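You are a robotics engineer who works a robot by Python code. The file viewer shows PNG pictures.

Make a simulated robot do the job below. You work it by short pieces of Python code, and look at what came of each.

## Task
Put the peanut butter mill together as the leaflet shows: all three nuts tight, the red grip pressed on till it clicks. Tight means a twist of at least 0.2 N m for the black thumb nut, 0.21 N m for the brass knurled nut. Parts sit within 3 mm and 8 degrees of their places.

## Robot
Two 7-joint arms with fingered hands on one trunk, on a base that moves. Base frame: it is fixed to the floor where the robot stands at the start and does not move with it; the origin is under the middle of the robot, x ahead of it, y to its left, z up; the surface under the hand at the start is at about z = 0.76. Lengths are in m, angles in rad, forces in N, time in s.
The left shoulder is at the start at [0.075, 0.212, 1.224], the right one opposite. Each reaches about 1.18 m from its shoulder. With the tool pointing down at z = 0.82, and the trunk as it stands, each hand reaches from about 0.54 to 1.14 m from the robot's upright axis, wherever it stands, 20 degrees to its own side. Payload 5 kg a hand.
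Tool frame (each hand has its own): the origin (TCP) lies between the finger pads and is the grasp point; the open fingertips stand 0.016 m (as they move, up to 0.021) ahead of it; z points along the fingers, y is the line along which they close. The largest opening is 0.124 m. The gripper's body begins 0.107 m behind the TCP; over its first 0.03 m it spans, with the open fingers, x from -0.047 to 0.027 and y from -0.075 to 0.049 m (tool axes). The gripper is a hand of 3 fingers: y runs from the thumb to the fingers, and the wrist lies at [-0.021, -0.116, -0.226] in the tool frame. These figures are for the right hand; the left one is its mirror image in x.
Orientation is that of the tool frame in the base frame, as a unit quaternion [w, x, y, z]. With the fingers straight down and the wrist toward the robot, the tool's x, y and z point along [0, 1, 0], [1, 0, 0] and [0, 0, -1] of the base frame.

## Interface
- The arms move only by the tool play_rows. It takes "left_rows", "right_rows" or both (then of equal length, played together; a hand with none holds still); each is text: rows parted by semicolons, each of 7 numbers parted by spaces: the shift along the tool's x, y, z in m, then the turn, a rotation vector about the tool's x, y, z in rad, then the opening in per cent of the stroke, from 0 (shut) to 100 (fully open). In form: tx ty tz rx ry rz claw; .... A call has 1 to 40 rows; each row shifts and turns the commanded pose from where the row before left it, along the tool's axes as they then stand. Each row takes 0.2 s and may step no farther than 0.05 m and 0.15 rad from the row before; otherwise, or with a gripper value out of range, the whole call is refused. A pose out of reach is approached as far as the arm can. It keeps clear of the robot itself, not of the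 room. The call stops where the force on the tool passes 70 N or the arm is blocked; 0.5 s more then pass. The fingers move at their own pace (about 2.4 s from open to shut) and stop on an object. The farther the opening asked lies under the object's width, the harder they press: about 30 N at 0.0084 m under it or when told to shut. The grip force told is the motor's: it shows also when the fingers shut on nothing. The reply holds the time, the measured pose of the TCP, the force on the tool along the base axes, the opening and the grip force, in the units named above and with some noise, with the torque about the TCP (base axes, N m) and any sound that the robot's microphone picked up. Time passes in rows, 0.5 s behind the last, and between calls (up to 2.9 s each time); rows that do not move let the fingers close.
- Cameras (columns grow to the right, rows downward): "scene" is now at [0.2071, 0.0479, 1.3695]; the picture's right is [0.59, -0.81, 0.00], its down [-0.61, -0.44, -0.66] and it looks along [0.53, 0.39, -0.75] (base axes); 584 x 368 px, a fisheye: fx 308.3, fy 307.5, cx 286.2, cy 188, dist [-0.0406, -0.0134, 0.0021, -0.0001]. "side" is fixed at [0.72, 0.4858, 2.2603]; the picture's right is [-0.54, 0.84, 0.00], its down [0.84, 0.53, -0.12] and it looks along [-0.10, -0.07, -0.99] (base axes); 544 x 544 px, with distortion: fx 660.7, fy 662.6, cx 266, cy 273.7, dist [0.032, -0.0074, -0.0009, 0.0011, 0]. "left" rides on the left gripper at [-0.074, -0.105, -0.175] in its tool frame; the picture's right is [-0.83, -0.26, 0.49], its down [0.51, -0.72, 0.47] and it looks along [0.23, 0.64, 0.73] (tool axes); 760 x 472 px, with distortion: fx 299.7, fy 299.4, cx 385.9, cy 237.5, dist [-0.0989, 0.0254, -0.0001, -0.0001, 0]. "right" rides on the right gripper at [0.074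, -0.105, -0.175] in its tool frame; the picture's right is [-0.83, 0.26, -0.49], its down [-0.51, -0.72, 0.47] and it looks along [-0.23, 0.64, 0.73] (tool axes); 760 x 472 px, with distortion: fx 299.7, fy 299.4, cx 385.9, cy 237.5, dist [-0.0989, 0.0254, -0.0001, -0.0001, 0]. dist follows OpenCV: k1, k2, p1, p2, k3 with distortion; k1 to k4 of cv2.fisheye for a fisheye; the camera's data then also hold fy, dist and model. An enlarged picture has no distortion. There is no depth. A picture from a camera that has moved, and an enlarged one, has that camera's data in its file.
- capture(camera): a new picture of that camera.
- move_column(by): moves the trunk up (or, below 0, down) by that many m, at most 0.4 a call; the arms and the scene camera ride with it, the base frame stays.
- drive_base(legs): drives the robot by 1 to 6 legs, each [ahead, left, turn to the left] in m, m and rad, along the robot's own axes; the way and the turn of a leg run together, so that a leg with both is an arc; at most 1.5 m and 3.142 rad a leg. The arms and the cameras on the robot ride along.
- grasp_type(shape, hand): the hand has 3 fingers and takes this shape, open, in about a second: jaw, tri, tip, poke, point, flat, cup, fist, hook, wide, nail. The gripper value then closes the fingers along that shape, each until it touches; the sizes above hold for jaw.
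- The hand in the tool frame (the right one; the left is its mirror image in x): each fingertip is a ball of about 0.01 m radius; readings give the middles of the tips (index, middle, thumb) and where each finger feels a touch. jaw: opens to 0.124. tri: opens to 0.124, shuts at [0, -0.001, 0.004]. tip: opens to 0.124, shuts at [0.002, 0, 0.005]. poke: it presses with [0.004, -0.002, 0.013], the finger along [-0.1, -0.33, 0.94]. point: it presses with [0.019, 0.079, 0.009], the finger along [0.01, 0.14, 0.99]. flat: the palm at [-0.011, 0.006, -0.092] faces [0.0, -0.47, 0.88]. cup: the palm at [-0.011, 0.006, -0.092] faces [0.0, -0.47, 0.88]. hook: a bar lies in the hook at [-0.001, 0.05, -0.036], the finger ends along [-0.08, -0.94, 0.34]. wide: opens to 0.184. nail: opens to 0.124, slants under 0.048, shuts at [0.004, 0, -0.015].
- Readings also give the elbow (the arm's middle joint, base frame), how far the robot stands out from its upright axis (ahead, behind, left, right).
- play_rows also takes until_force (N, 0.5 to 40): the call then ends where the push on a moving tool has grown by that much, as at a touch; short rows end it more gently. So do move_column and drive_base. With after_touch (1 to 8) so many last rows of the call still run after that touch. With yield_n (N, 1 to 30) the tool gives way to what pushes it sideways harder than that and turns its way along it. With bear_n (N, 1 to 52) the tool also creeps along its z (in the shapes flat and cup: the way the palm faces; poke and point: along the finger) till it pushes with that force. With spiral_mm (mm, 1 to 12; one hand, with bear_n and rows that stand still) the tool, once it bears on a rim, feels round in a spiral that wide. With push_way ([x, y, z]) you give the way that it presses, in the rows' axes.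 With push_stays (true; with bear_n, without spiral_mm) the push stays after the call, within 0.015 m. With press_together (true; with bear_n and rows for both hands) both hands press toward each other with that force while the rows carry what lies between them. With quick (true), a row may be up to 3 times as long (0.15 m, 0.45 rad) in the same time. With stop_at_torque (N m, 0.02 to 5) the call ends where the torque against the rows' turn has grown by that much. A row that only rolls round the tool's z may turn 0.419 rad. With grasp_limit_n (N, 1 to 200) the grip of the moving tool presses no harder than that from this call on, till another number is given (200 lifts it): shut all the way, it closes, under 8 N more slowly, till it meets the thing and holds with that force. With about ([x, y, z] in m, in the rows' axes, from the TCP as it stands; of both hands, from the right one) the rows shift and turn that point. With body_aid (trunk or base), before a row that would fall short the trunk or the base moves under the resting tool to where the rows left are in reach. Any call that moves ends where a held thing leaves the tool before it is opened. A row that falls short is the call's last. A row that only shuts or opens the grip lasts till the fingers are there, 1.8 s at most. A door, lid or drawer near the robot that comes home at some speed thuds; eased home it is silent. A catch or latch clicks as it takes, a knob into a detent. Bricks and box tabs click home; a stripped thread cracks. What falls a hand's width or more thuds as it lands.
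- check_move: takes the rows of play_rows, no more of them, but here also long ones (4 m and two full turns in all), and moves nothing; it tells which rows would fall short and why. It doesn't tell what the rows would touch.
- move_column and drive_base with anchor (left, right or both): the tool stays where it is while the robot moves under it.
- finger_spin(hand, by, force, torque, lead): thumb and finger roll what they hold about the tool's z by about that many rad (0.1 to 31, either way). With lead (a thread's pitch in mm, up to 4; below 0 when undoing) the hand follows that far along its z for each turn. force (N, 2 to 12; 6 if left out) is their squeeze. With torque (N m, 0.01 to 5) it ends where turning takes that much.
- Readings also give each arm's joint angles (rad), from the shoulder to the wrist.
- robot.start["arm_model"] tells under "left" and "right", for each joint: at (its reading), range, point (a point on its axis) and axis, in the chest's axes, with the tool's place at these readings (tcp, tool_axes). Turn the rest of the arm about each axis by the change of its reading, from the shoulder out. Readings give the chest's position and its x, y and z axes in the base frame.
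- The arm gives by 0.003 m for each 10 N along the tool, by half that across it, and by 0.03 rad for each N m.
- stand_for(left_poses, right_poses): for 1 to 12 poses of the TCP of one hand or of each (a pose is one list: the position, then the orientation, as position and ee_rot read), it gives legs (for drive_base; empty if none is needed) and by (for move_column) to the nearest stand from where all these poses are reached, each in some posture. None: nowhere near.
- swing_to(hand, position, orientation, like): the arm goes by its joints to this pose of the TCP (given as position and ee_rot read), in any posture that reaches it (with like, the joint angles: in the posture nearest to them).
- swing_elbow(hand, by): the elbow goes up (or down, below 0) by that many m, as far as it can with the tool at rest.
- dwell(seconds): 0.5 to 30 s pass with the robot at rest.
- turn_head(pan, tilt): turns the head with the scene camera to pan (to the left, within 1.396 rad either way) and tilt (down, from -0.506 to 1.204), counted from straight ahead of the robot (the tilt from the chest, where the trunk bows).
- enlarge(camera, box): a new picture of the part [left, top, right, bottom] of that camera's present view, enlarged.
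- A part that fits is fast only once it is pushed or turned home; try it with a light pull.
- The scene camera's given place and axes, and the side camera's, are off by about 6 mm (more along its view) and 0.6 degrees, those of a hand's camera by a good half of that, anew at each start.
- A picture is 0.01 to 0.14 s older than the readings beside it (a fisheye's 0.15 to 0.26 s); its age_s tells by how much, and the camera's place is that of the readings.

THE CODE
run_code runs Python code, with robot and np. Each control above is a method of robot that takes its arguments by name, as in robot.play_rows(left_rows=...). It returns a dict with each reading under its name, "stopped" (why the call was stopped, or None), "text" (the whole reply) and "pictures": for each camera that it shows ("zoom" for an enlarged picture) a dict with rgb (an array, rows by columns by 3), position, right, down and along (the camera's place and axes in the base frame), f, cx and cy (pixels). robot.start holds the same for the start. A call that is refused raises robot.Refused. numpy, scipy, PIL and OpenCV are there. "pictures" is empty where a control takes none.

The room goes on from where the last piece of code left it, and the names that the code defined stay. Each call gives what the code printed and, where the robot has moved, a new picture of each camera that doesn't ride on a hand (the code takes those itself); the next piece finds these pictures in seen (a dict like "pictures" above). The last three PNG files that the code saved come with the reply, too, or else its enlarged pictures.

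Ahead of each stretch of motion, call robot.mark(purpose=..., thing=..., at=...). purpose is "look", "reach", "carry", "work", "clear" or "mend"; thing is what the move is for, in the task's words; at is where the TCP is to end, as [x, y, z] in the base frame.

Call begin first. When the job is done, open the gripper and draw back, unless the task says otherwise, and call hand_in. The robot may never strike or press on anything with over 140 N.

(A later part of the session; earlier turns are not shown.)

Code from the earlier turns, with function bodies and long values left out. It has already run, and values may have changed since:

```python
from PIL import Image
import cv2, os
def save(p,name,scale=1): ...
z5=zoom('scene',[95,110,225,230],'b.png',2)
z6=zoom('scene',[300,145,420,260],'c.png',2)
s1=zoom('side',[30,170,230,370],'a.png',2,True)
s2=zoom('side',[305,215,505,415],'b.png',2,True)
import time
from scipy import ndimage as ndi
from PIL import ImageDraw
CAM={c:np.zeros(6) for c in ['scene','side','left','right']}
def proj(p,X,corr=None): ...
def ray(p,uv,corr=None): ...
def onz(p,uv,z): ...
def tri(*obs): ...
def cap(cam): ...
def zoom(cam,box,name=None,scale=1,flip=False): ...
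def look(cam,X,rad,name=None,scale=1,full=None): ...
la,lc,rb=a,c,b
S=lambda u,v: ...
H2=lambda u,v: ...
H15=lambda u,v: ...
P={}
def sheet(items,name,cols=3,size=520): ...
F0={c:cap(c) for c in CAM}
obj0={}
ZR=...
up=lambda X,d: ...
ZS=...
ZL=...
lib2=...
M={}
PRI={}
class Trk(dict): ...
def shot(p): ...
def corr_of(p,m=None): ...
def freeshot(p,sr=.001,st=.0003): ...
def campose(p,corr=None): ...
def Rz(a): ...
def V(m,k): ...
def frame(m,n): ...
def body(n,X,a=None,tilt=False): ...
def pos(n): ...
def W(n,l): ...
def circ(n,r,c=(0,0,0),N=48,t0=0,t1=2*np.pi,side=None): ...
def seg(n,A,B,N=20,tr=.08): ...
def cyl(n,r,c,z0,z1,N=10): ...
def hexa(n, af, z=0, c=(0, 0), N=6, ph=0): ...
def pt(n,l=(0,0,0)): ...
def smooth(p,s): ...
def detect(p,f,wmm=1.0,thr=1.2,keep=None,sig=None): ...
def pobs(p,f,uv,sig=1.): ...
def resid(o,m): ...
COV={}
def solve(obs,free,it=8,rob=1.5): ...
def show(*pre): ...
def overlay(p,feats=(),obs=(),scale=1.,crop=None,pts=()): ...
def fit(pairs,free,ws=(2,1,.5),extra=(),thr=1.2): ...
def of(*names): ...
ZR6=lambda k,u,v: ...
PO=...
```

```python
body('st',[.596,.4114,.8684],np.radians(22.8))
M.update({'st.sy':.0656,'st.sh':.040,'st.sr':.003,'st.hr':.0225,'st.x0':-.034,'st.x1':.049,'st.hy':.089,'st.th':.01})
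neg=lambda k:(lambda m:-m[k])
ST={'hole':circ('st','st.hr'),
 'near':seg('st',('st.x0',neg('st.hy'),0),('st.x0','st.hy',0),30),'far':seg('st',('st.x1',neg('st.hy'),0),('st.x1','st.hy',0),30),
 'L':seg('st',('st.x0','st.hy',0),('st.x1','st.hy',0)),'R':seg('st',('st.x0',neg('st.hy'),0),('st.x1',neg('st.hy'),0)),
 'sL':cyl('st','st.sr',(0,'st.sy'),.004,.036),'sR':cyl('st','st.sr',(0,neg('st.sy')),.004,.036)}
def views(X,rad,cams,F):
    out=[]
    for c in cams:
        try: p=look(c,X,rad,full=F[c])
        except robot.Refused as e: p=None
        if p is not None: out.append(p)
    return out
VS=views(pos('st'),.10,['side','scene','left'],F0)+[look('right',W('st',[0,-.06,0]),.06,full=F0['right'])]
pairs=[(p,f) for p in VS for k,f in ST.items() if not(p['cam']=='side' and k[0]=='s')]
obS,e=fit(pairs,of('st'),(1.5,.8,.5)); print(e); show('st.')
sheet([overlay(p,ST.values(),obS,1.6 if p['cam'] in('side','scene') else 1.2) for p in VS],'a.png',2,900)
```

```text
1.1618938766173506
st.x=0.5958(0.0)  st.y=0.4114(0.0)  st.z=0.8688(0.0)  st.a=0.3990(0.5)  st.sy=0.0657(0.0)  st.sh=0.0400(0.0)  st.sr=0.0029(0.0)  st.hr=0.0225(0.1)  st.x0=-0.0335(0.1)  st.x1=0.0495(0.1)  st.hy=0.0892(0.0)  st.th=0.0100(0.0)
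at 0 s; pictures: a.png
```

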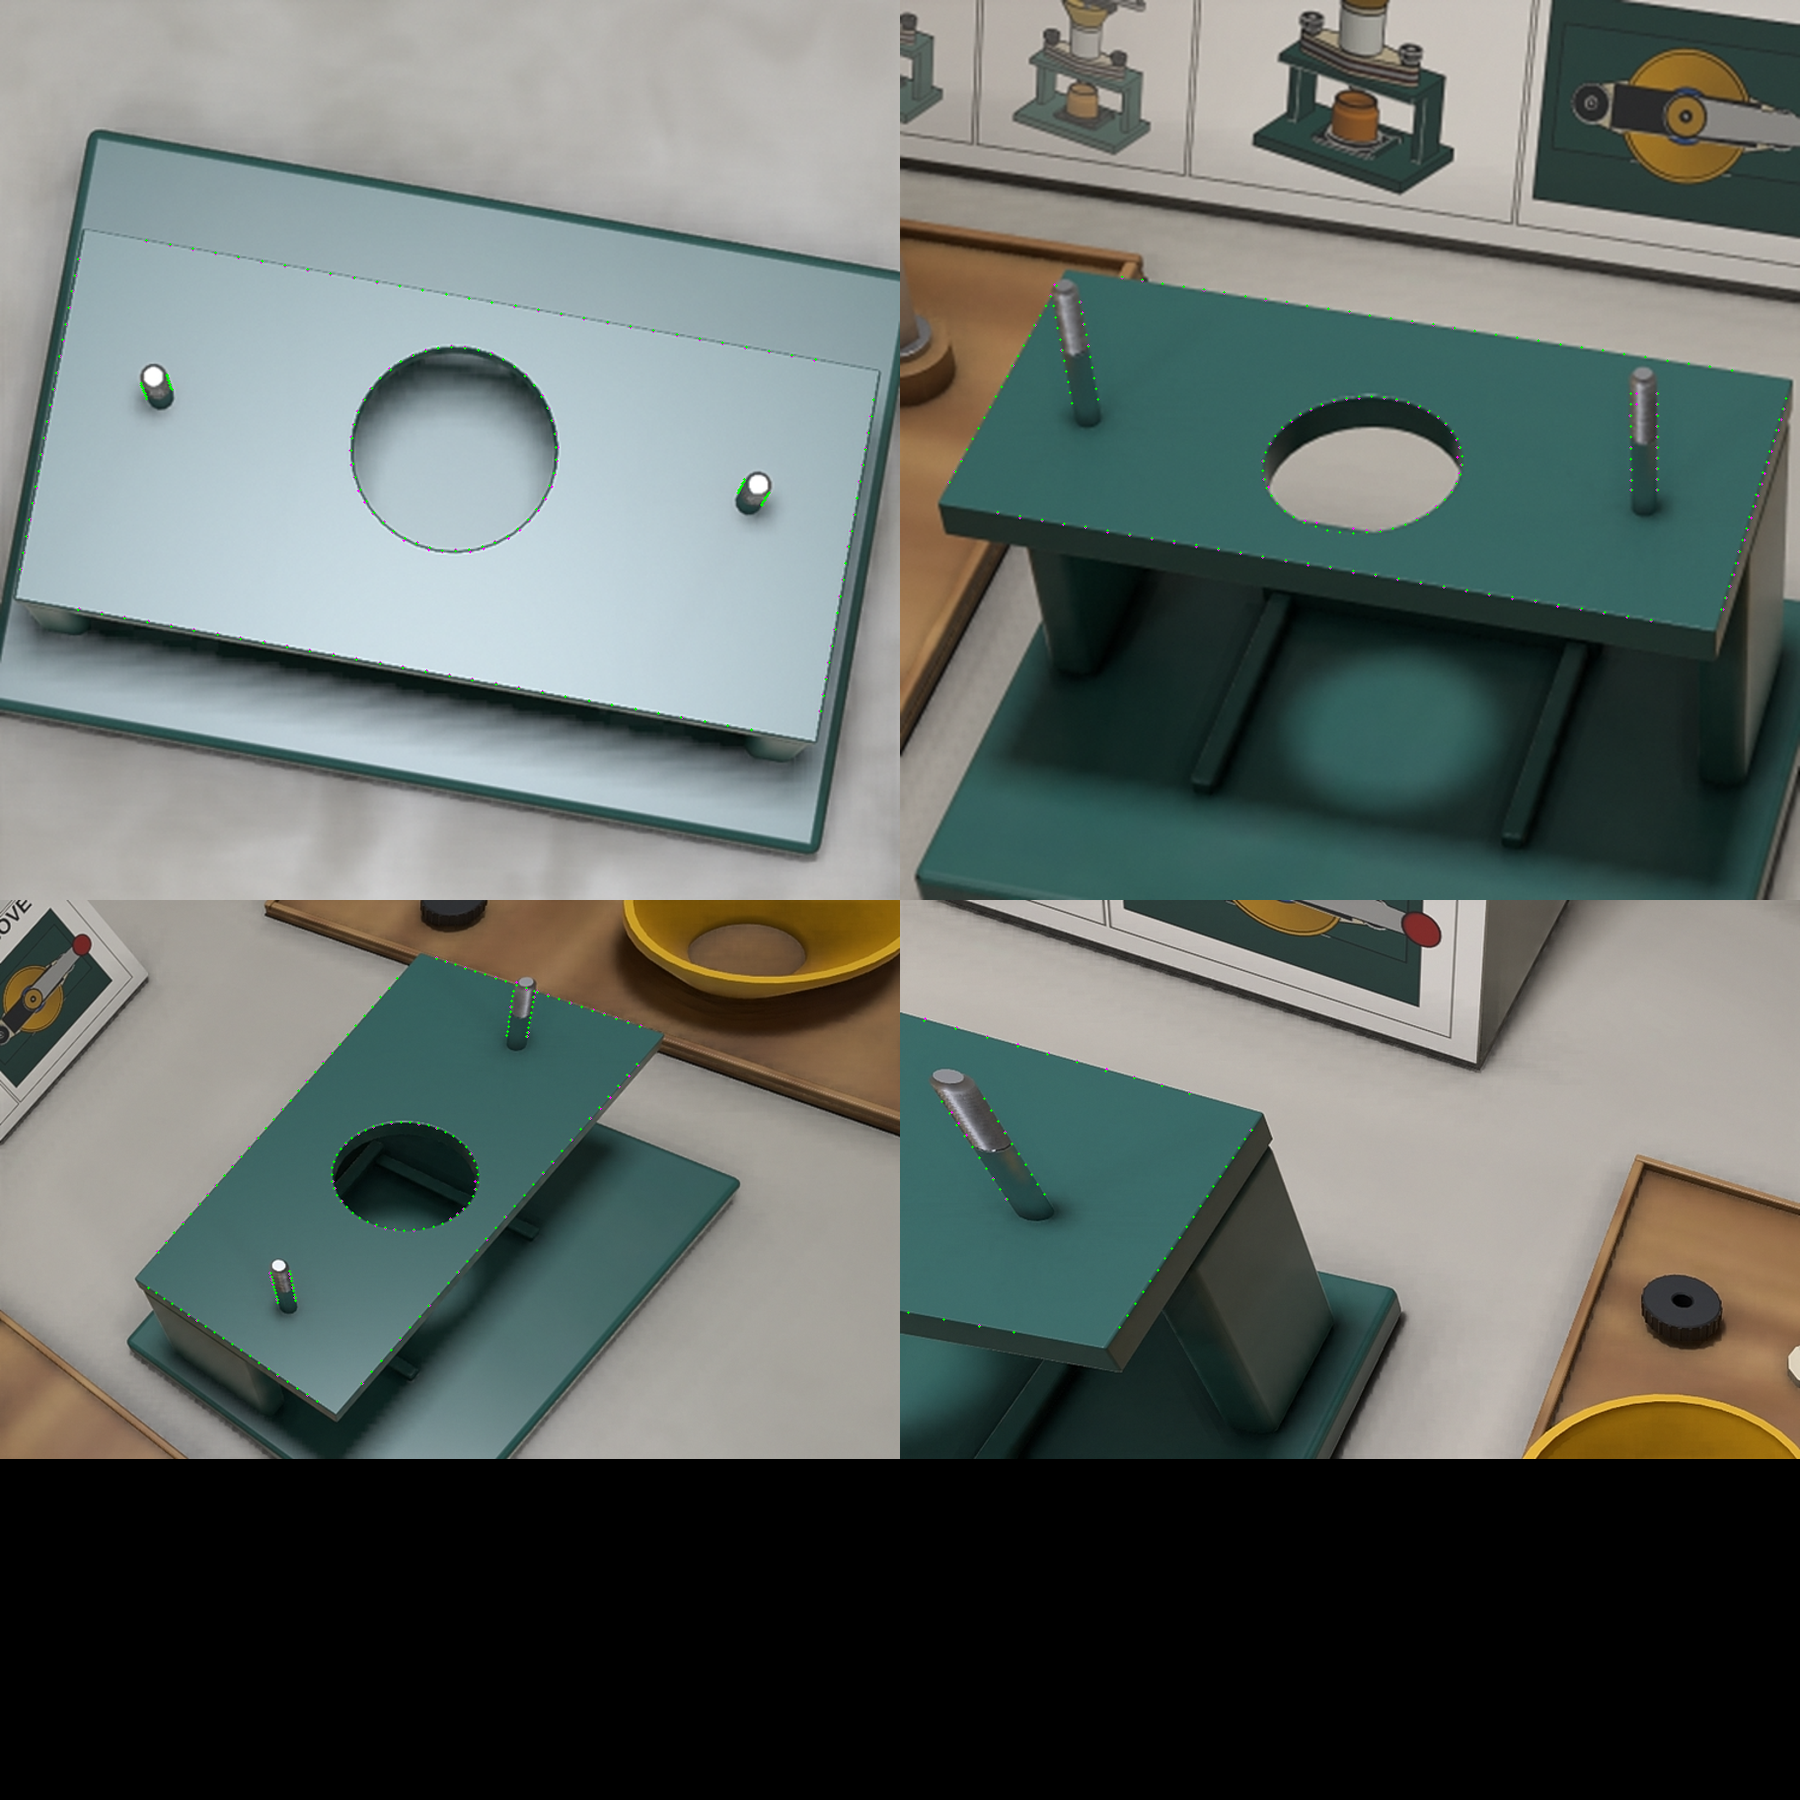

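```python
M.update({'pl.hr':.0036,'pl.w1':.0262,'pl.w2':.0118,'gk.r':.0215,'stl.r':.0042,'stl.pr':.0145,'stl.r2':.0018,'sp.r':.018})
def plate(n,z=0,holes=True):
    F={}
    for i,(sx,sy) in enumerate([(1,1),(1,-1),(-1,1),(-1,-1)]):
        F['e%d'%i]=seg(n,((lambda m,s=sx:s*m['pl.w1']),sy*.012,z),((lambda m,s=sx:s*m['pl.w2']),sy*.066,z),14,.03)
    if holes: F['hL']=circ(n,'pl.hr',(0,'st.sy',z),24); F['hR']=circ(n,'pl.hr',(0,neg('st.sy'),z),24)
    return F
def from2(n,A,B):
    d=A-B; body(n,(A+B)/2,np.arctan2(d[1],d[0])-np.pi/2)
from2('g1',pos('p_g1a'),pos('p_g1b')); from2('hs',pos('p_hL'),pos('p_hR')); from2('spt',pos('p_spL'),pos('p_spR'))
from2('stp',2*pos('p_steelc')-pos('p_steelb'),pos('p_steelb'))
A,_=tri((s2,S(178,735)),(z5,H2(227,693))); print('g2 hole',A); from2('g2',A,onz(z5,H2(538,751),A[2]))
FE={'st':ST}
for n in ['g1','g2','hs','spt','stp']: FE[n]=plate(n)
FE['g1']['c']=circ('g1','gk.r'); FE['g2']['c']=circ('g2','gk.r'); FE['stp']['c']=circ('stp','stl.r',N=24); FE['spt']['c']=circ('spt','sp.r')
VW={'st':VS}
VW['g1']=views(pos('g1'),.085,['side','scene','left'],F0)
VW['stp']=views(pos('stp'),.085,['scene','left'],F0)
VW['g2']=views(pos('g2'),.085,['scene'],F0)
VW['spt']=views(pos('spt'),.085,['side','scene'],F0)
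VW['hs']=views(pos('hs'),.085,['side','scene','left','right'],F0)
OB={'st':obS}
prs=lambda n:[(p,f) for p in VW[n] for f in FE[n].values()]
ob,e=fit(prs('g1'),of('g1','pl','gk'),(2,1,.5)); OB['g1']=ob; print(e); show('g1.','pl.','gk.')
for n,fr in [('stp',of('stp','stl')),('g2',lambda k:k in('g2.x','g2.y','g2.a')),('spt',of('spt','sp')),('hs',of('hs'))]:
    OB[n],e=fit(prs(n),fr,(1.5,.8,.5)); print(n,e); show(n+'.')
show('stl.','sp.')
sheet([overlay(p,FE[n].values(),OB[n],1.1) for n in ['g1','stp','g2','spt','hs'] for p in VW[n]],'a.png',4,500)
```

```text
g2 hole [0.3363 0.781  0.7786]
0.8370285191255574
g1.x=0.4704(0.0)  g1.y=0.5357(0.0)  g1.z=0.7694(0.1)  g1.a=-1.1968(0.4)
pl.hr=0.0036(0.0)  pl.w1=0.0267(0.0)  pl.w2=0.0120(0.0)
gk.r=0.0222(0.0)
stp 1.5743601930950326
stp.x=0.4445(0.1)  stp.y=0.6208(0.1)  stp.z=0.7726(0.1)  stp.a=-1.2357(0.7)
g2 1.2497036734496019
g2.x=0.3617(0.0)  g2.y=0.7195(0.1)  g2.z=0.7786(0.0)  g2.a=0.3984(0.9)
spt 0.8250878817513443
spt.x=0.5685(0.0)  spt.y=0.7830(0.0)  spt.z=0.7986(0.0)  spt.a=0.3992(0.5)
hs 1.9482416657666712
hs.x=0.7826(0.0)  hs.y=0.1639(0.0)  hs.z=0.7738(0.0)  hs.a=0.3290(0.5)
stl.r=0.0045(0.1)  stl.pr=0.0145(0.0)  stl.r2=0.0018(0.0)
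sp.r=0.0189(0.1)
at 0 s; pictures: a.png
```

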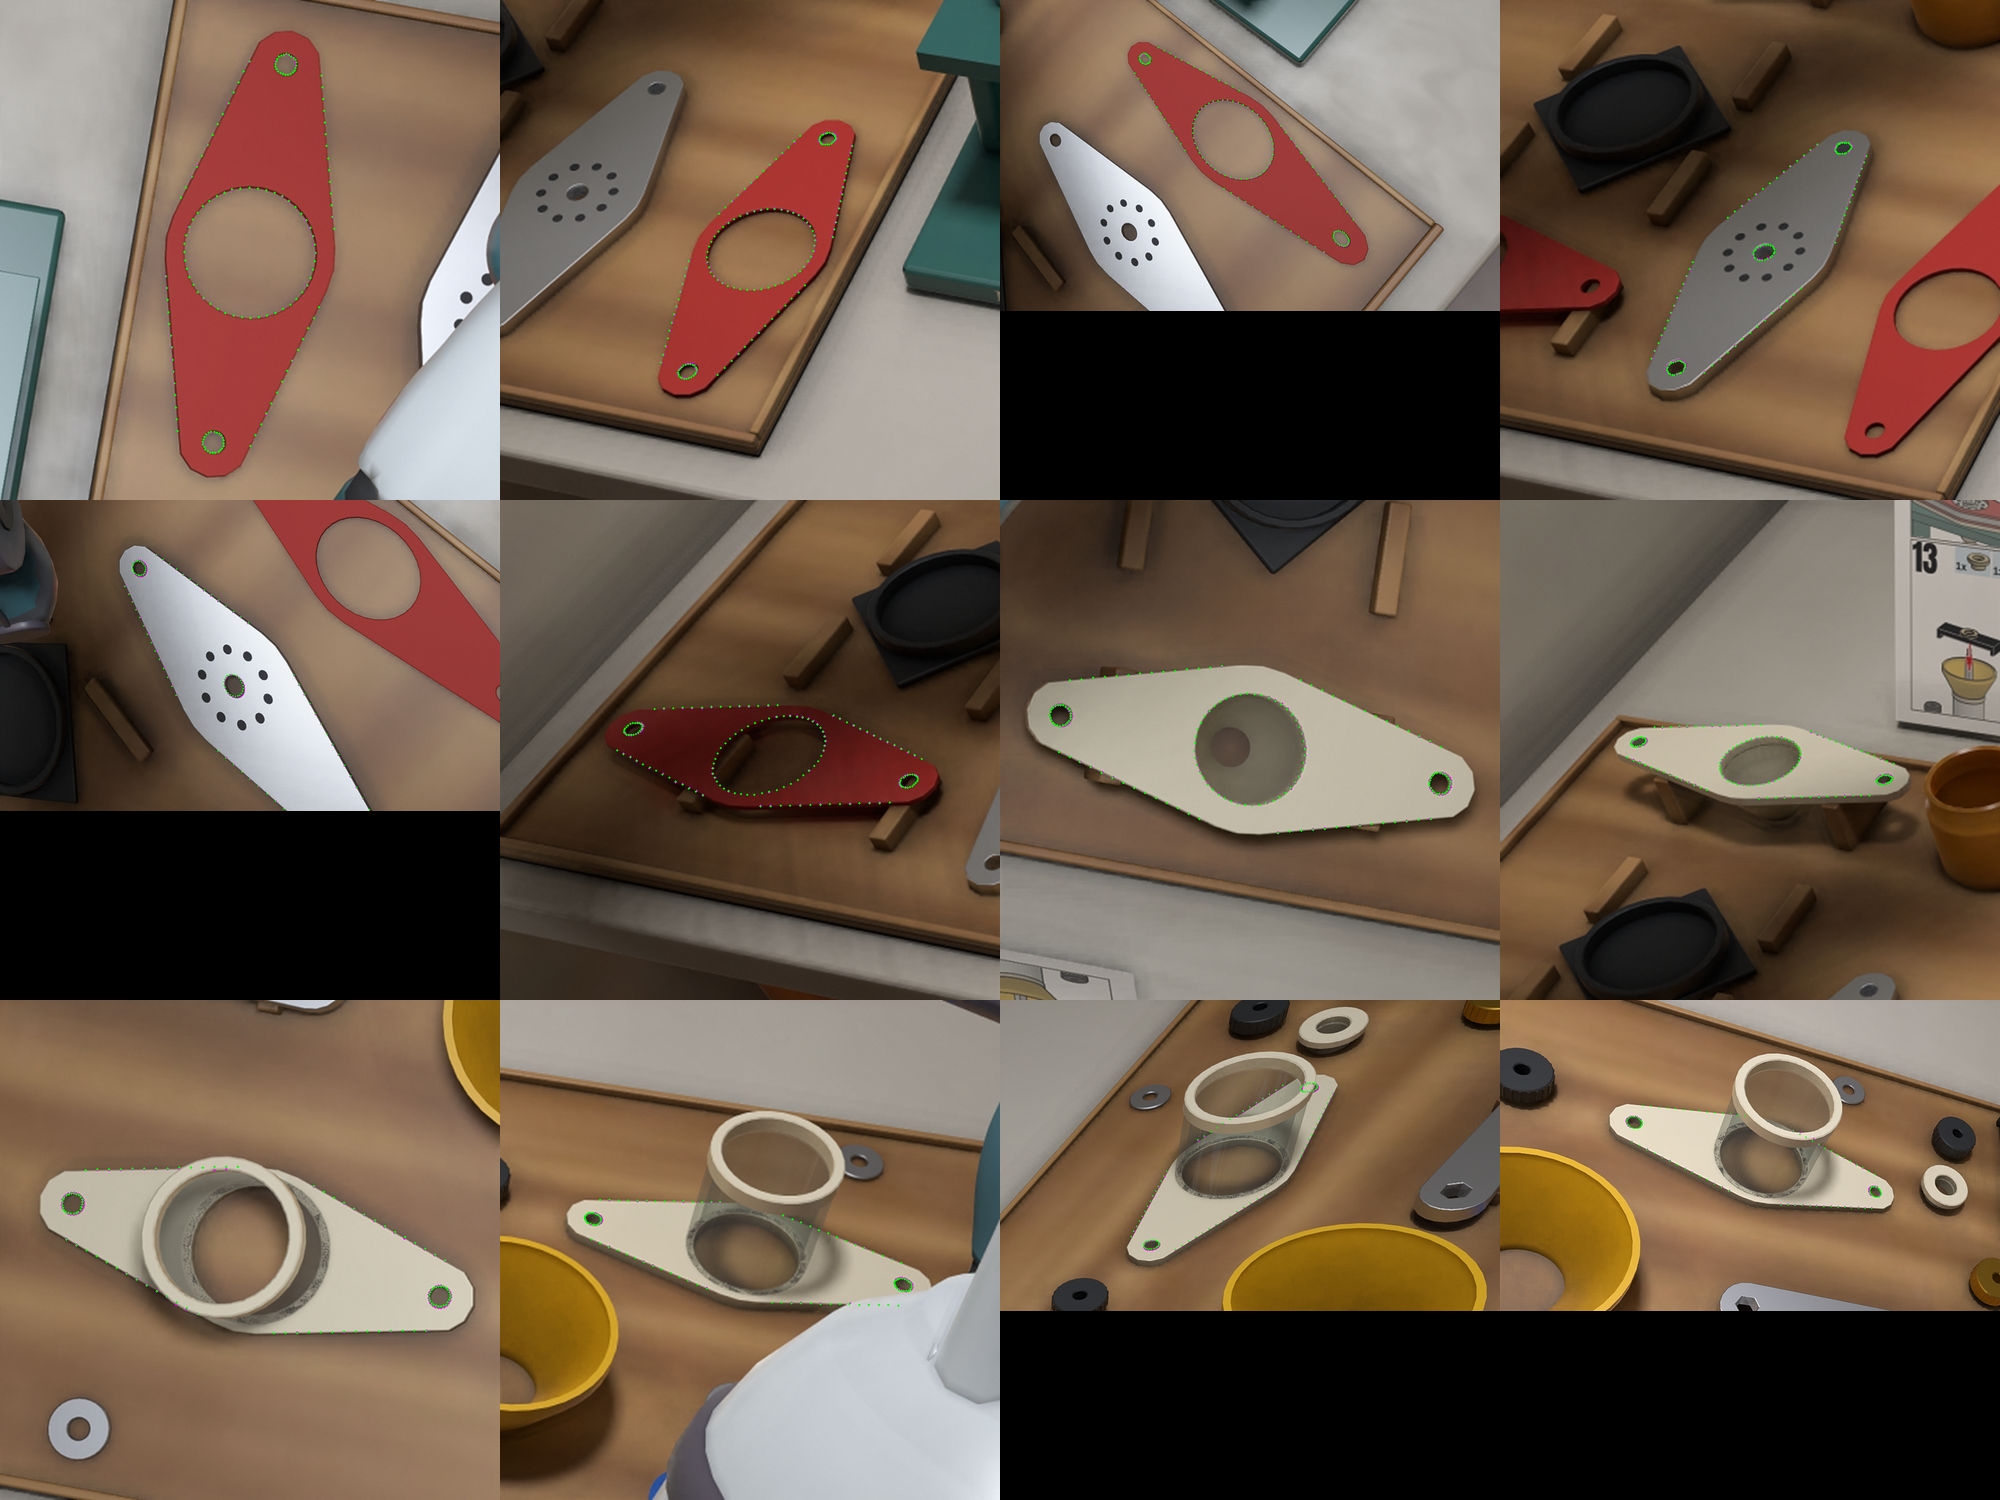

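```python
def rnd(n,X,rs,cams,rad,a=None):
    body(n,X,a); FE[n]={}
    for k,(r) in rs.items():
        M[n+'.'+k]=r; FE[n][k]=circ(n,n+'.'+k,N=48 if r>.008 else 24)
    VW[n]=views(pos(n),rad,cams,F0)
def rad_side(p,X,px): # px: radius in the 2x picture
    R,C=campose(p); return px/2*((X-C)@R[:,2])/p['f']
X=pos('p_nutA'); rnd('nutA',X,{'ro':.0128,'ri':.0037},['side','scene','left','right'],.03)
X=tri((s1,S(840,330)),(la,H15(749,110)),(rb,H15(797,193)))[0]; rnd('nutB',X,{'ro':.0128,'ri':.0037},['side','left','right'],.03)
X=pos('p_bnut'); rnd('bnut',X,{'ro':.0128,'ri':.0037},['side','left','right'],.03)
X=pos('p_washA'); rnd('washA',X,{'ro':.0105,'ri':.0038},['side','left','right'],.03)
X=tri((s1,S(568,730)),(la,H15(1080,258)),(rb,H15(687,421)))[0]; rnd('washB',X,{'ro':.0105,'ri':.0038},['side','left','right'],.03)
X=tri((s1,S(797,427)),(la,H15(820,129)),(rb,H15(789,237)))[0]; rnd('bush',X,{'ro':.0145,'ri':.0075},['side','left','right'],.03)
X=tri((s1,S(264,592)),(z6,H2(340,490)))[0]; rnd('hop',X,{'ro':rad_side(s1,X,110),'ri':rad_side(s1,X,104)},['side','scene','left','right'],.055)
X=tri((s1,S(559,406)),(z6,H2(737,249)),(la,H15(741,188)),(rb,H15(653,160)))[0]; rnd('hst',X,{'ro':rad_side(s1,X,68),'ri':rad_side(s1,X,56)},['side','scene','left','right'],.04)
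X=pos('p_burr'); rnd('burr',X,{'ro':.011},['side','scene','left','right'],.03,a=0)
X=tri((s1,S(438,772)),(rb,H15(594,417)),(la,H15(1109,288)))[0]; rnd('aug',X,{'ro':.0105},['side','left','right'],.03,a=0)
X=tri((s2,S(752,319)),(z5,H2(950,358)),(lc,H15(336,229)))[0]; rnd('jar',X,{'ro':.0235,'ri':.0195},['scene','left'],.04)
X=tri((s2,S(429,521)),(z5,H2(580,545)),(lc,H15(338,597)))[0]; rnd('dr',X,{'ro':.0335,'ri':.0295},['side','scene','left'],.05,a=0)
names=['nutA','nutB','bnut','washA','washB','bush','hop','hst','burr','aug','jar','dr']
for n in names:
    OB[n],e=fit(prs(n),lambda k:of(n)(k) and k!=n+'.a',(1.2,.7,.5)); print(n,round(e,2)); show(n+'.')
ims=[overlay(p,FE[n].values(),OB[n],.8) for n in names for p in VW[n]]
sheet(ims[:20],'a.png',5,400); sheet(ims[20:],'b.png',5,400)
```

```text
nutA 2.46
nutA.x=0.7496(0.0)  nutA.y=0.2780(0.0)  nutA.z=0.7824(0.1)  nutA.ro=0.0132(0.0)  nutA.ri=0.0034(0.0)
nutB 2.44
nutB.x=0.8730(0.0)  nutB.y=0.0751(0.0)  nutB.z=0.7823(0.1)  nutB.ro=0.0133(0.0)  nutB.ri=0.0035(0.0)
bnut 0.82
bnut.x=0.7875(0.0)  bnut.y=0.0155(0.0)  bnut.z=0.7833(0.1)  bnut.ro=0.0133(0.0)  bnut.ri=0.0039(0.0)
washA 1.43
washA.x=0.8672(0.0)  washA.y=0.1464(0.0)  washA.z=0.7692(0.1)  washA.ro=0.0104(0.0)  washA.ri=0.0041(0.0)
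washB 1.44
washB.x=0.6760(0.0)  washB.y=0.0718(0.0)  washB.z=0.7707(0.1)  washB.ro=0.0103(0.0)  washB.ri=0.0041(0.0)
bush 0.88
bush.x=0.8316(0.0)  bush.y=0.0668(0.0)  bush.z=0.7804(0.1)  bush.ro=0.0149(0.0)  bush.ri=0.0073(0.0)
hop 1.17
hop.x=0.6565(0.0)  hop.y=0.2179(0.0)  hop.z=0.8123(0.1)  hop.ro=0.0447(0.0)  hop.ri=0.0417(0.0)
hst 0.93
hst.x=0.7828(0.0)  hst.y=0.1641(0.0)  hst.z=0.8311(0.0)  hst.ro=0.0268(0.0)  hst.ri=0.0223(0.0)
burr 1.23
burr.x=0.5724(0.0)  burr.y=0.1917(0.0)  burr.z=0.7817(0.1)  burr.a=0.0000(0.0)  burr.ro=0.0115(0.0)
aug 2.12
aug.x=0.6349(0.0)  aug.y=0.1179(0.1)  aug.z=0.8134(0.1)  aug.a=0.0000(0.0)  aug.ro=0.0110(0.0)
jar 2.52
jar.x=0.6116(0.1)  jar.y=0.6694(0.1)  jar.z=0.8117(0.2)  jar.ro=0.0229(0.0)  jar.ri=0.0194(0.1)
dr 2.69
dr.x=0.4656(0.0)  dr.y=0.7418(0.1)  dr.z=0.7778(0.1)  dr.a=0.0000(0.0)  dr.ro=0.0333(0.0)  dr.ri=0.0291(0.0)
at 0 s; pictures: a.png, b.png
```

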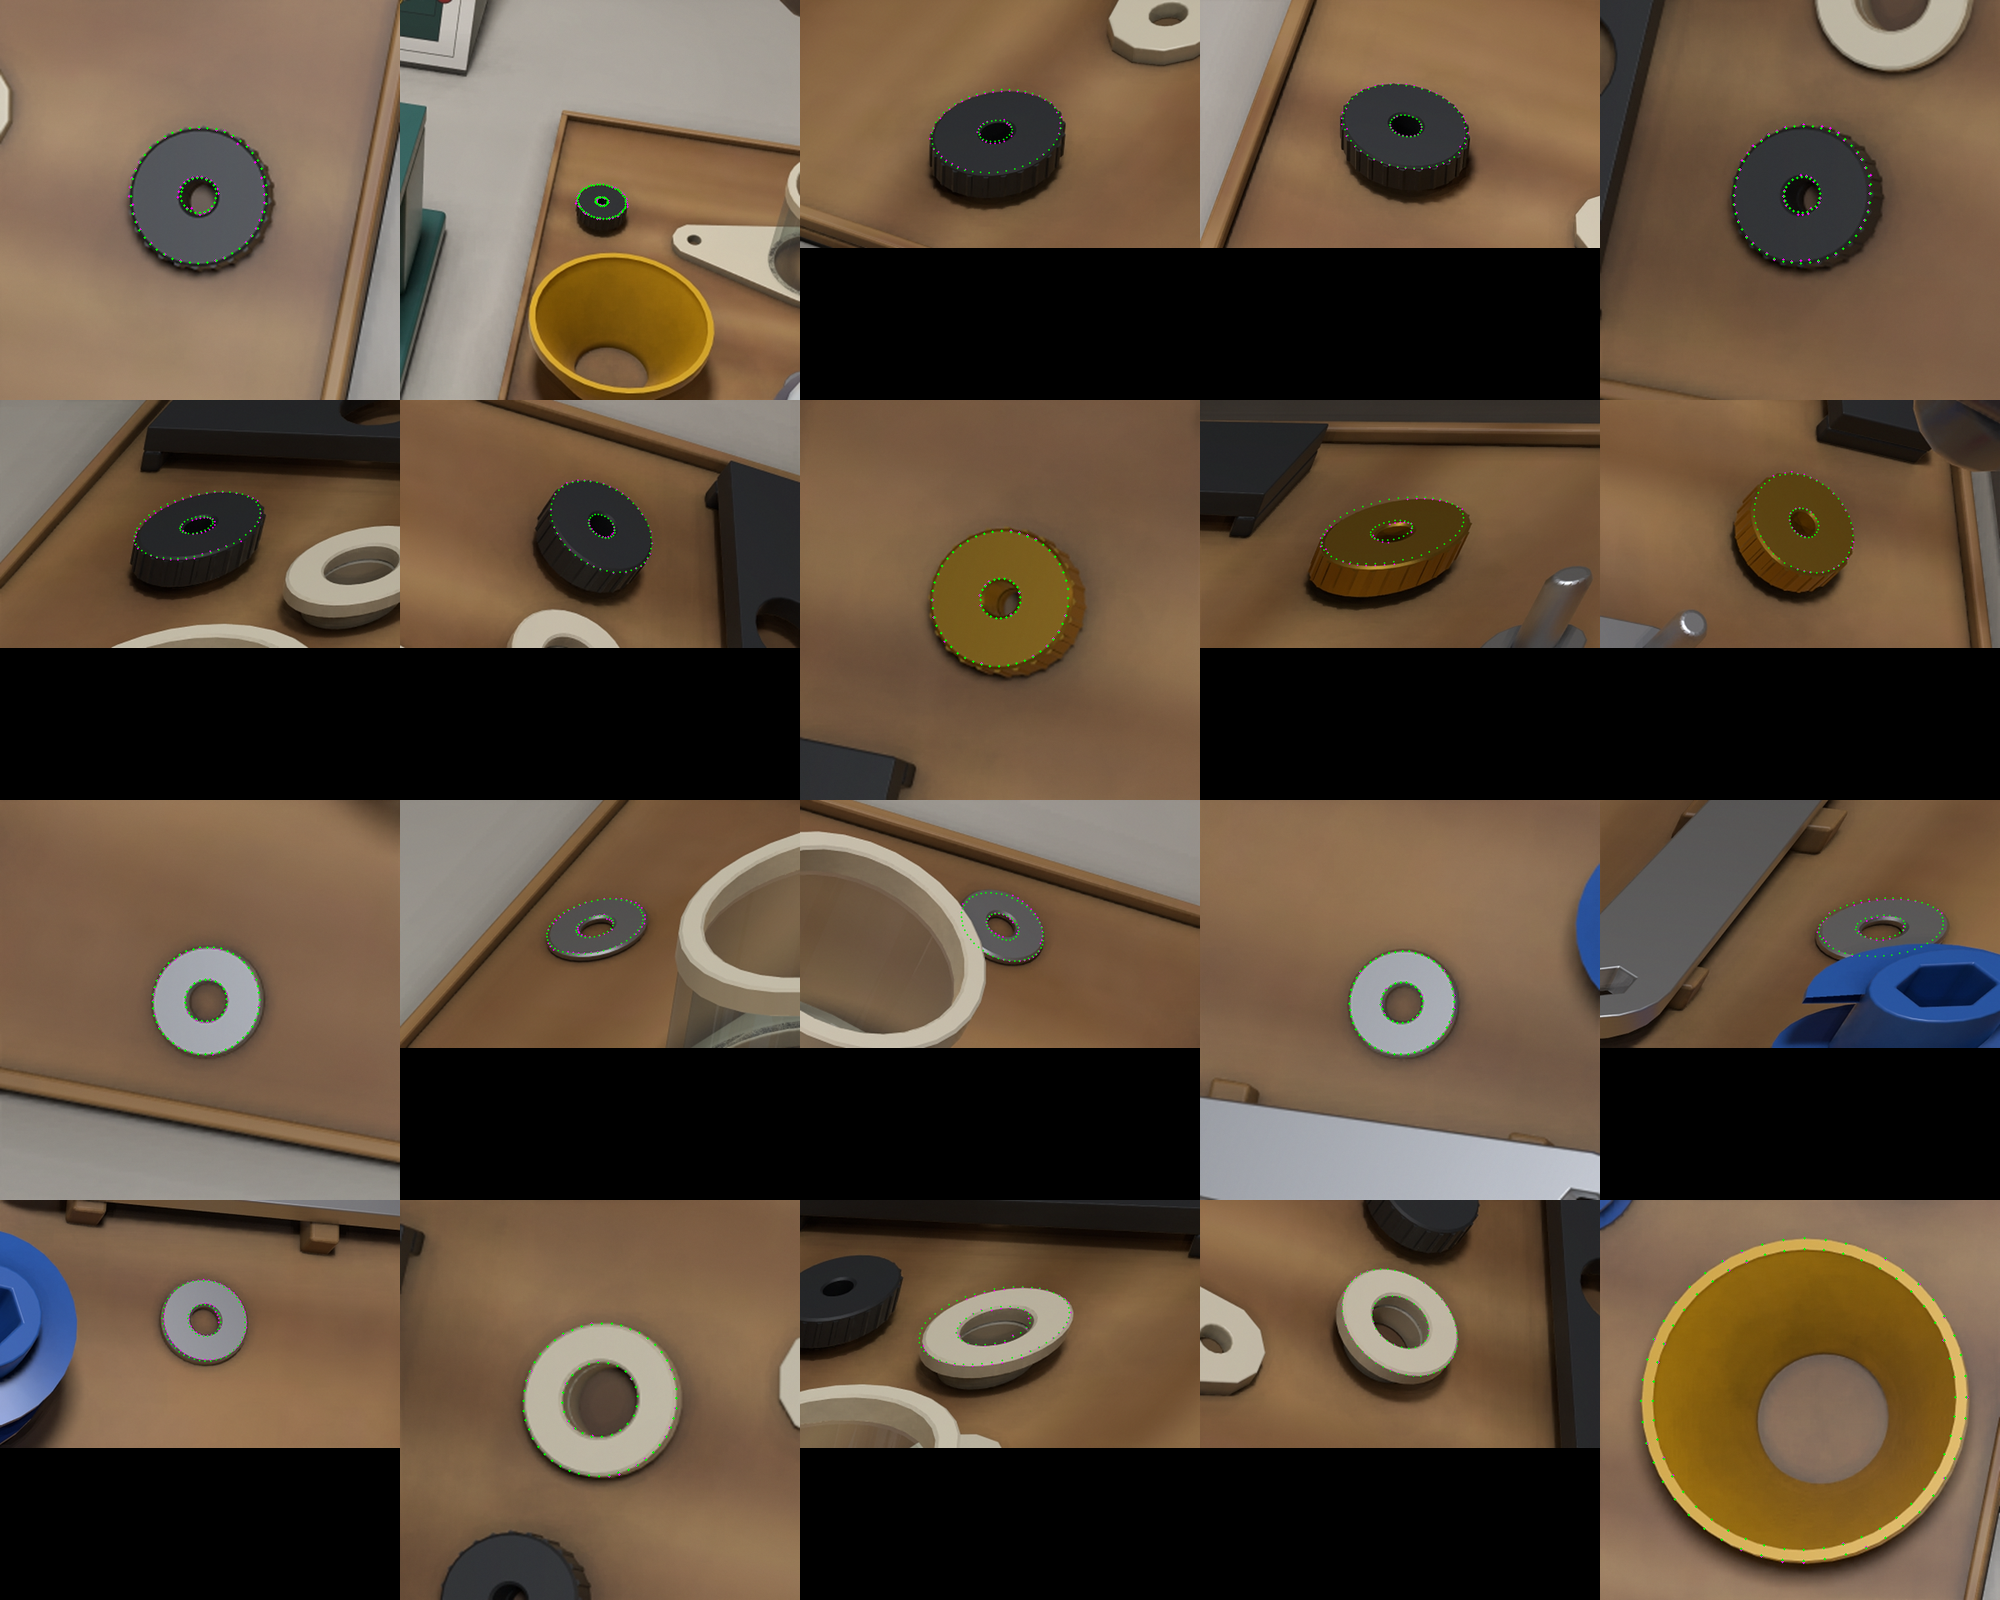

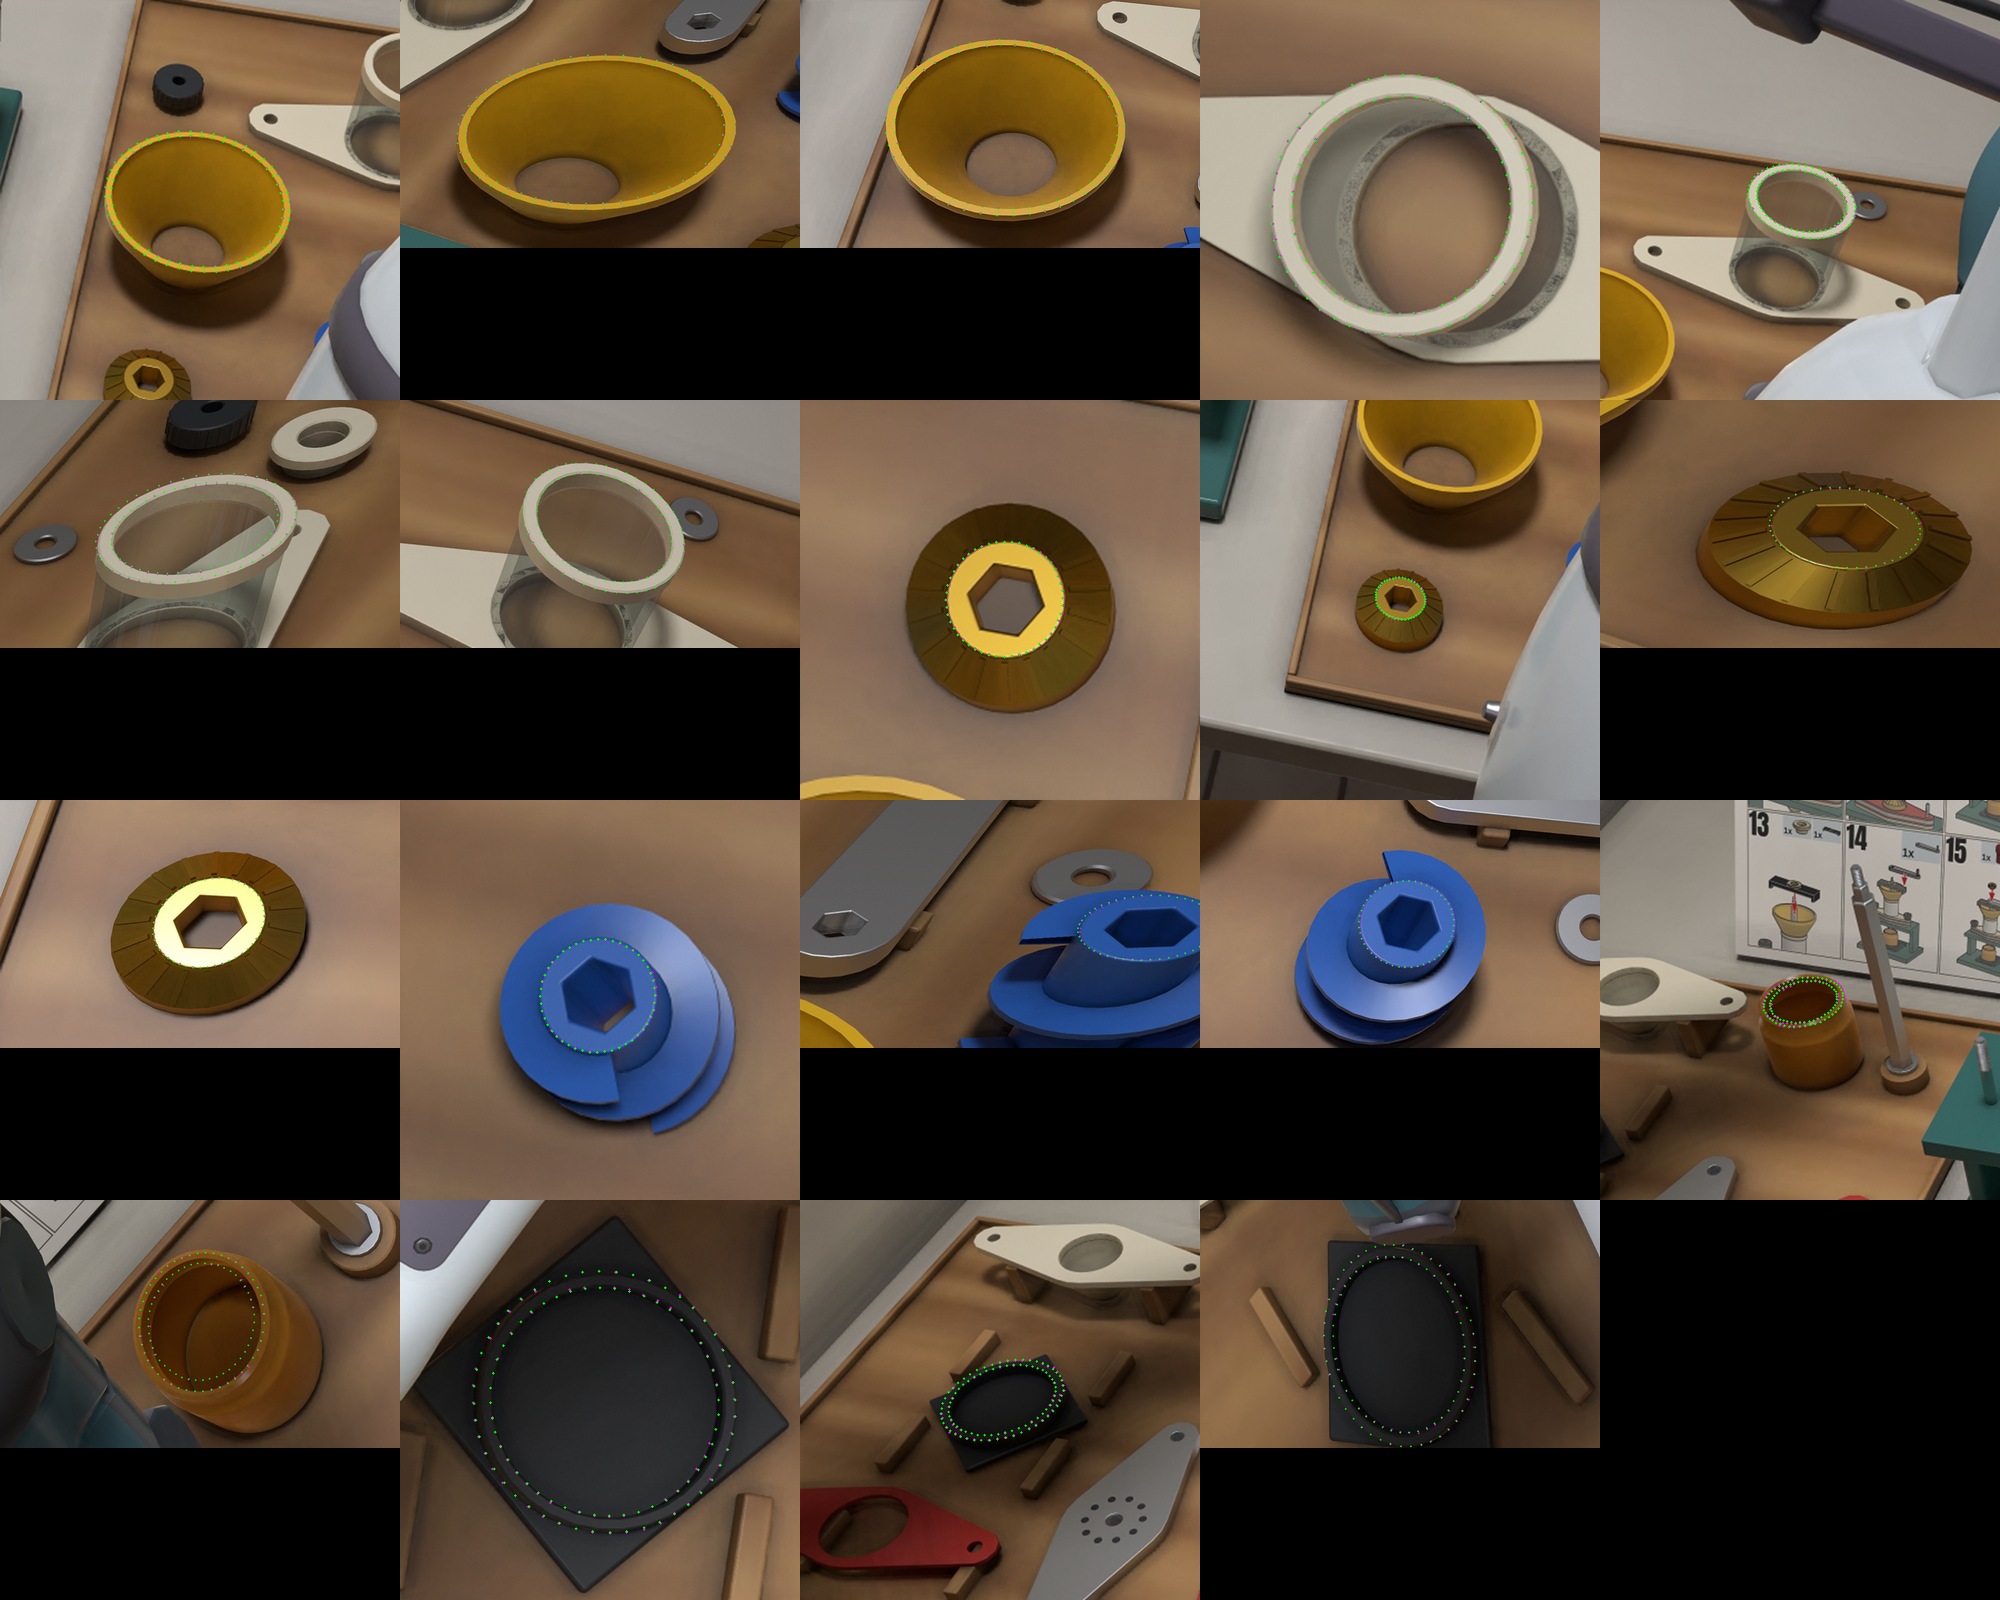

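```python
M['burr.a']=0;M['hx.af']=.0132
def hexinit(n,p,uv):
    X=onz(p,uv,M[n+'.z'])-pos(n); M[n+'.a']=float(np.arctan2(X[1],X[0]))
hexinit('burr',VW['burr'][0],(np.array([244,603-0])+[0,0])*544/400*[1,1]-[0,400*544/400])
hexinit('aug',VW['aug'][0],np.array([192,157])*544/400)
for n in ['burr','aug']:
    M[n+'.af']=.0132; FE[n]['hex']=hexa(n,n+'.af'); OB[n],e=fit(prs(n),of(n),(1,.6,.4)); show(n+'.')
FE['stp']={k:v for k,v in FE['stp'].items() if k[0]!='e'}
VW['hs']=[p for p in VW['hs']]
good=['st','g1','stp','spt','hs','nutA','nutB','bnut','washA','washB','bush','hop','hst','burr','aug']
t0=time.time()
for w in (.6,.4):
    for n in good: OB[n]=[detect(p,f,w) for p,f in prs(n) if not(n=='st' and p['cam']=='side' and f in(ST['sL'],ST['sR']))]
    print(solve(sum([OB[n] for n in good],[]),lambda k:True,it=3),time.time()-t0)
show('scene_','side_','left_','right_',*[n+'.' for n in good])
```

```text
burr.x=0.5724(0.0)  burr.y=0.1918(0.0)  burr.z=0.7817(0.1)  burr.a=1.9680(13.9)  burr.ro=0.0115(0.0)  burr.af=0.0135(0.0)
aug.x=0.6347(0.0)  aug.y=0.1179(0.0)  aug.z=0.8135(0.1)  aug.a=-2.3645(16.5)  aug.ro=0.0112(0.0)  aug.af=0.0132(0.1)
0.8633989757809334 2.4033021926879883
0.6577374930723451 5.107655048370361
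scene_0=0.0016(0.6)  scene_1=-0.0036(1.5)  scene_2=0.0022(1.7)  scene_3=0.0043(1.8)  scene_4=0.0040(1.8)  scene_5=-0.0030(1.9)
side_0=-0.0040(0.8)  side_1=-0.0024(0.6)  side_2=-0.0068(2.3)  side_3=-0.0023(1.8)  side_4=0.0001(1.9)  side_5=0.0051(3.9)
left_0=0.0016(1.2)  left_1=-0.0057(1.2)  left_2=-0.0050(1.7)  left_3=-0.0025(1.6)  left_4=0.0017(1.6)  left_5=-0.0006(1.6)
right_0=-0.0053(1.3)  right_1=0.0067(1.2)  right_2=0.0047(1.7)  right_3=0.0011(1.6)  right_4=-0.0007(1.6)  right_5=0.0005(1.6)
st.x=0.5968(1.6)  st.y=0.4113(1.6)  st.z=0.8695(2.1)  st.a=0.3979(2.3)  st.sy=0.0657(0.2)  st.sh=0.0400(0.0)  st.sr=0.0029(0.0)  st.hr=0.0225(0.1)  st.x0=-0.0336(0.1)  st.x1=0.0495(0.2)  st.hy=0.0893(0.3)  st.th=0.0100(0.0)
g1.x=0.4715(1.6)  g1.y=0.5356(1.7)  g1.z=0.7709(2.4)  g1.a=-1.1958(2.3)
stp.x=0.4451(1.7)  stp.y=0.6200(1.9)  stp.z=0.7750(2.4)  stp.a=-1.2359(2.5)
spt.x=0.5694(1.9)  spt.y=0.7828(2.3)  spt.z=0.8005(2.3)  spt.a=0.3988(2.3)
hs.x=0.7838(1.9)  hs.y=0.1639(1.8)  hs.z=0.7739(2.4)  hs.a=0.3283(2.3)
nutA.x=0.7508(1.8)  nutA.y=0.2780(1.7)  nutA.z=0.7825(2.4)  nutA.ro=0.0134(0.1)  nutA.ri=0.0033(0.0)
nutB.x=0.8743(2.2)  nutB.y=0.0748(2.0)  nutB.z=0.7826(2.4)  nutB.ro=0.0134(0.1)  nutB.ri=0.0033(0.0)
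bnut.x=0.7887(2.0)  bnut.y=0.0151(2.0)  bnut.z=0.7831(2.4)  bnut.ro=0.0133(0.1)  bnut.ri=0.0039(0.0)
washA.x=0.8683(2.1)  washA.y=0.1465(1.9)  washA.z=0.7704(2.4)  washA.ro=0.0104(0.0)  washA.ri=0.0041(0.0)
washB.x=0.6771(1.8)  washB.y=0.0716(1.8)  washB.z=0.7709(2.4)  washB.ro=0.0103(0.0)  washB.ri=0.0041(0.0)
bush.x=0.8328(2.1)  bush.y=0.0665(1.9)  bush.z=0.7805(2.4)  bush.ro=0.0149(0.1)  bush.ri=0.0073(0.0)
hop.x=0.6575(1.7)  hop.y=0.2179(1.6)  hop.z=0.8127(2.3)  hop.ro=0.0447(0.2)  hop.ri=0.0417(0.2)
hst.x=0.7839(1.9)  hst.y=0.1640(1.8)  hst.z=0.8313(2.2)  hst.ro=0.0268(0.1)  hst.ri=0.0223(0.1)
burr.x=0.5733(1.6)  burr.y=0.1918(1.6)  burr.z=0.7821(2.4)  burr.a=1.9597(14.0)  burr.ro=0.0115(0.0)  burr.af=0.0135(0.1)
aug.x=0.6357(1.7)  aug.y=0.1178(1.7)  aug.z=0.8138(2.3)  aug.a=-2.3690(15.6)  aug.ro=0.0112(0.0)  aug.af=0.0130(0.1)
at 0 s; pictures: none, as the robot has not moved
```

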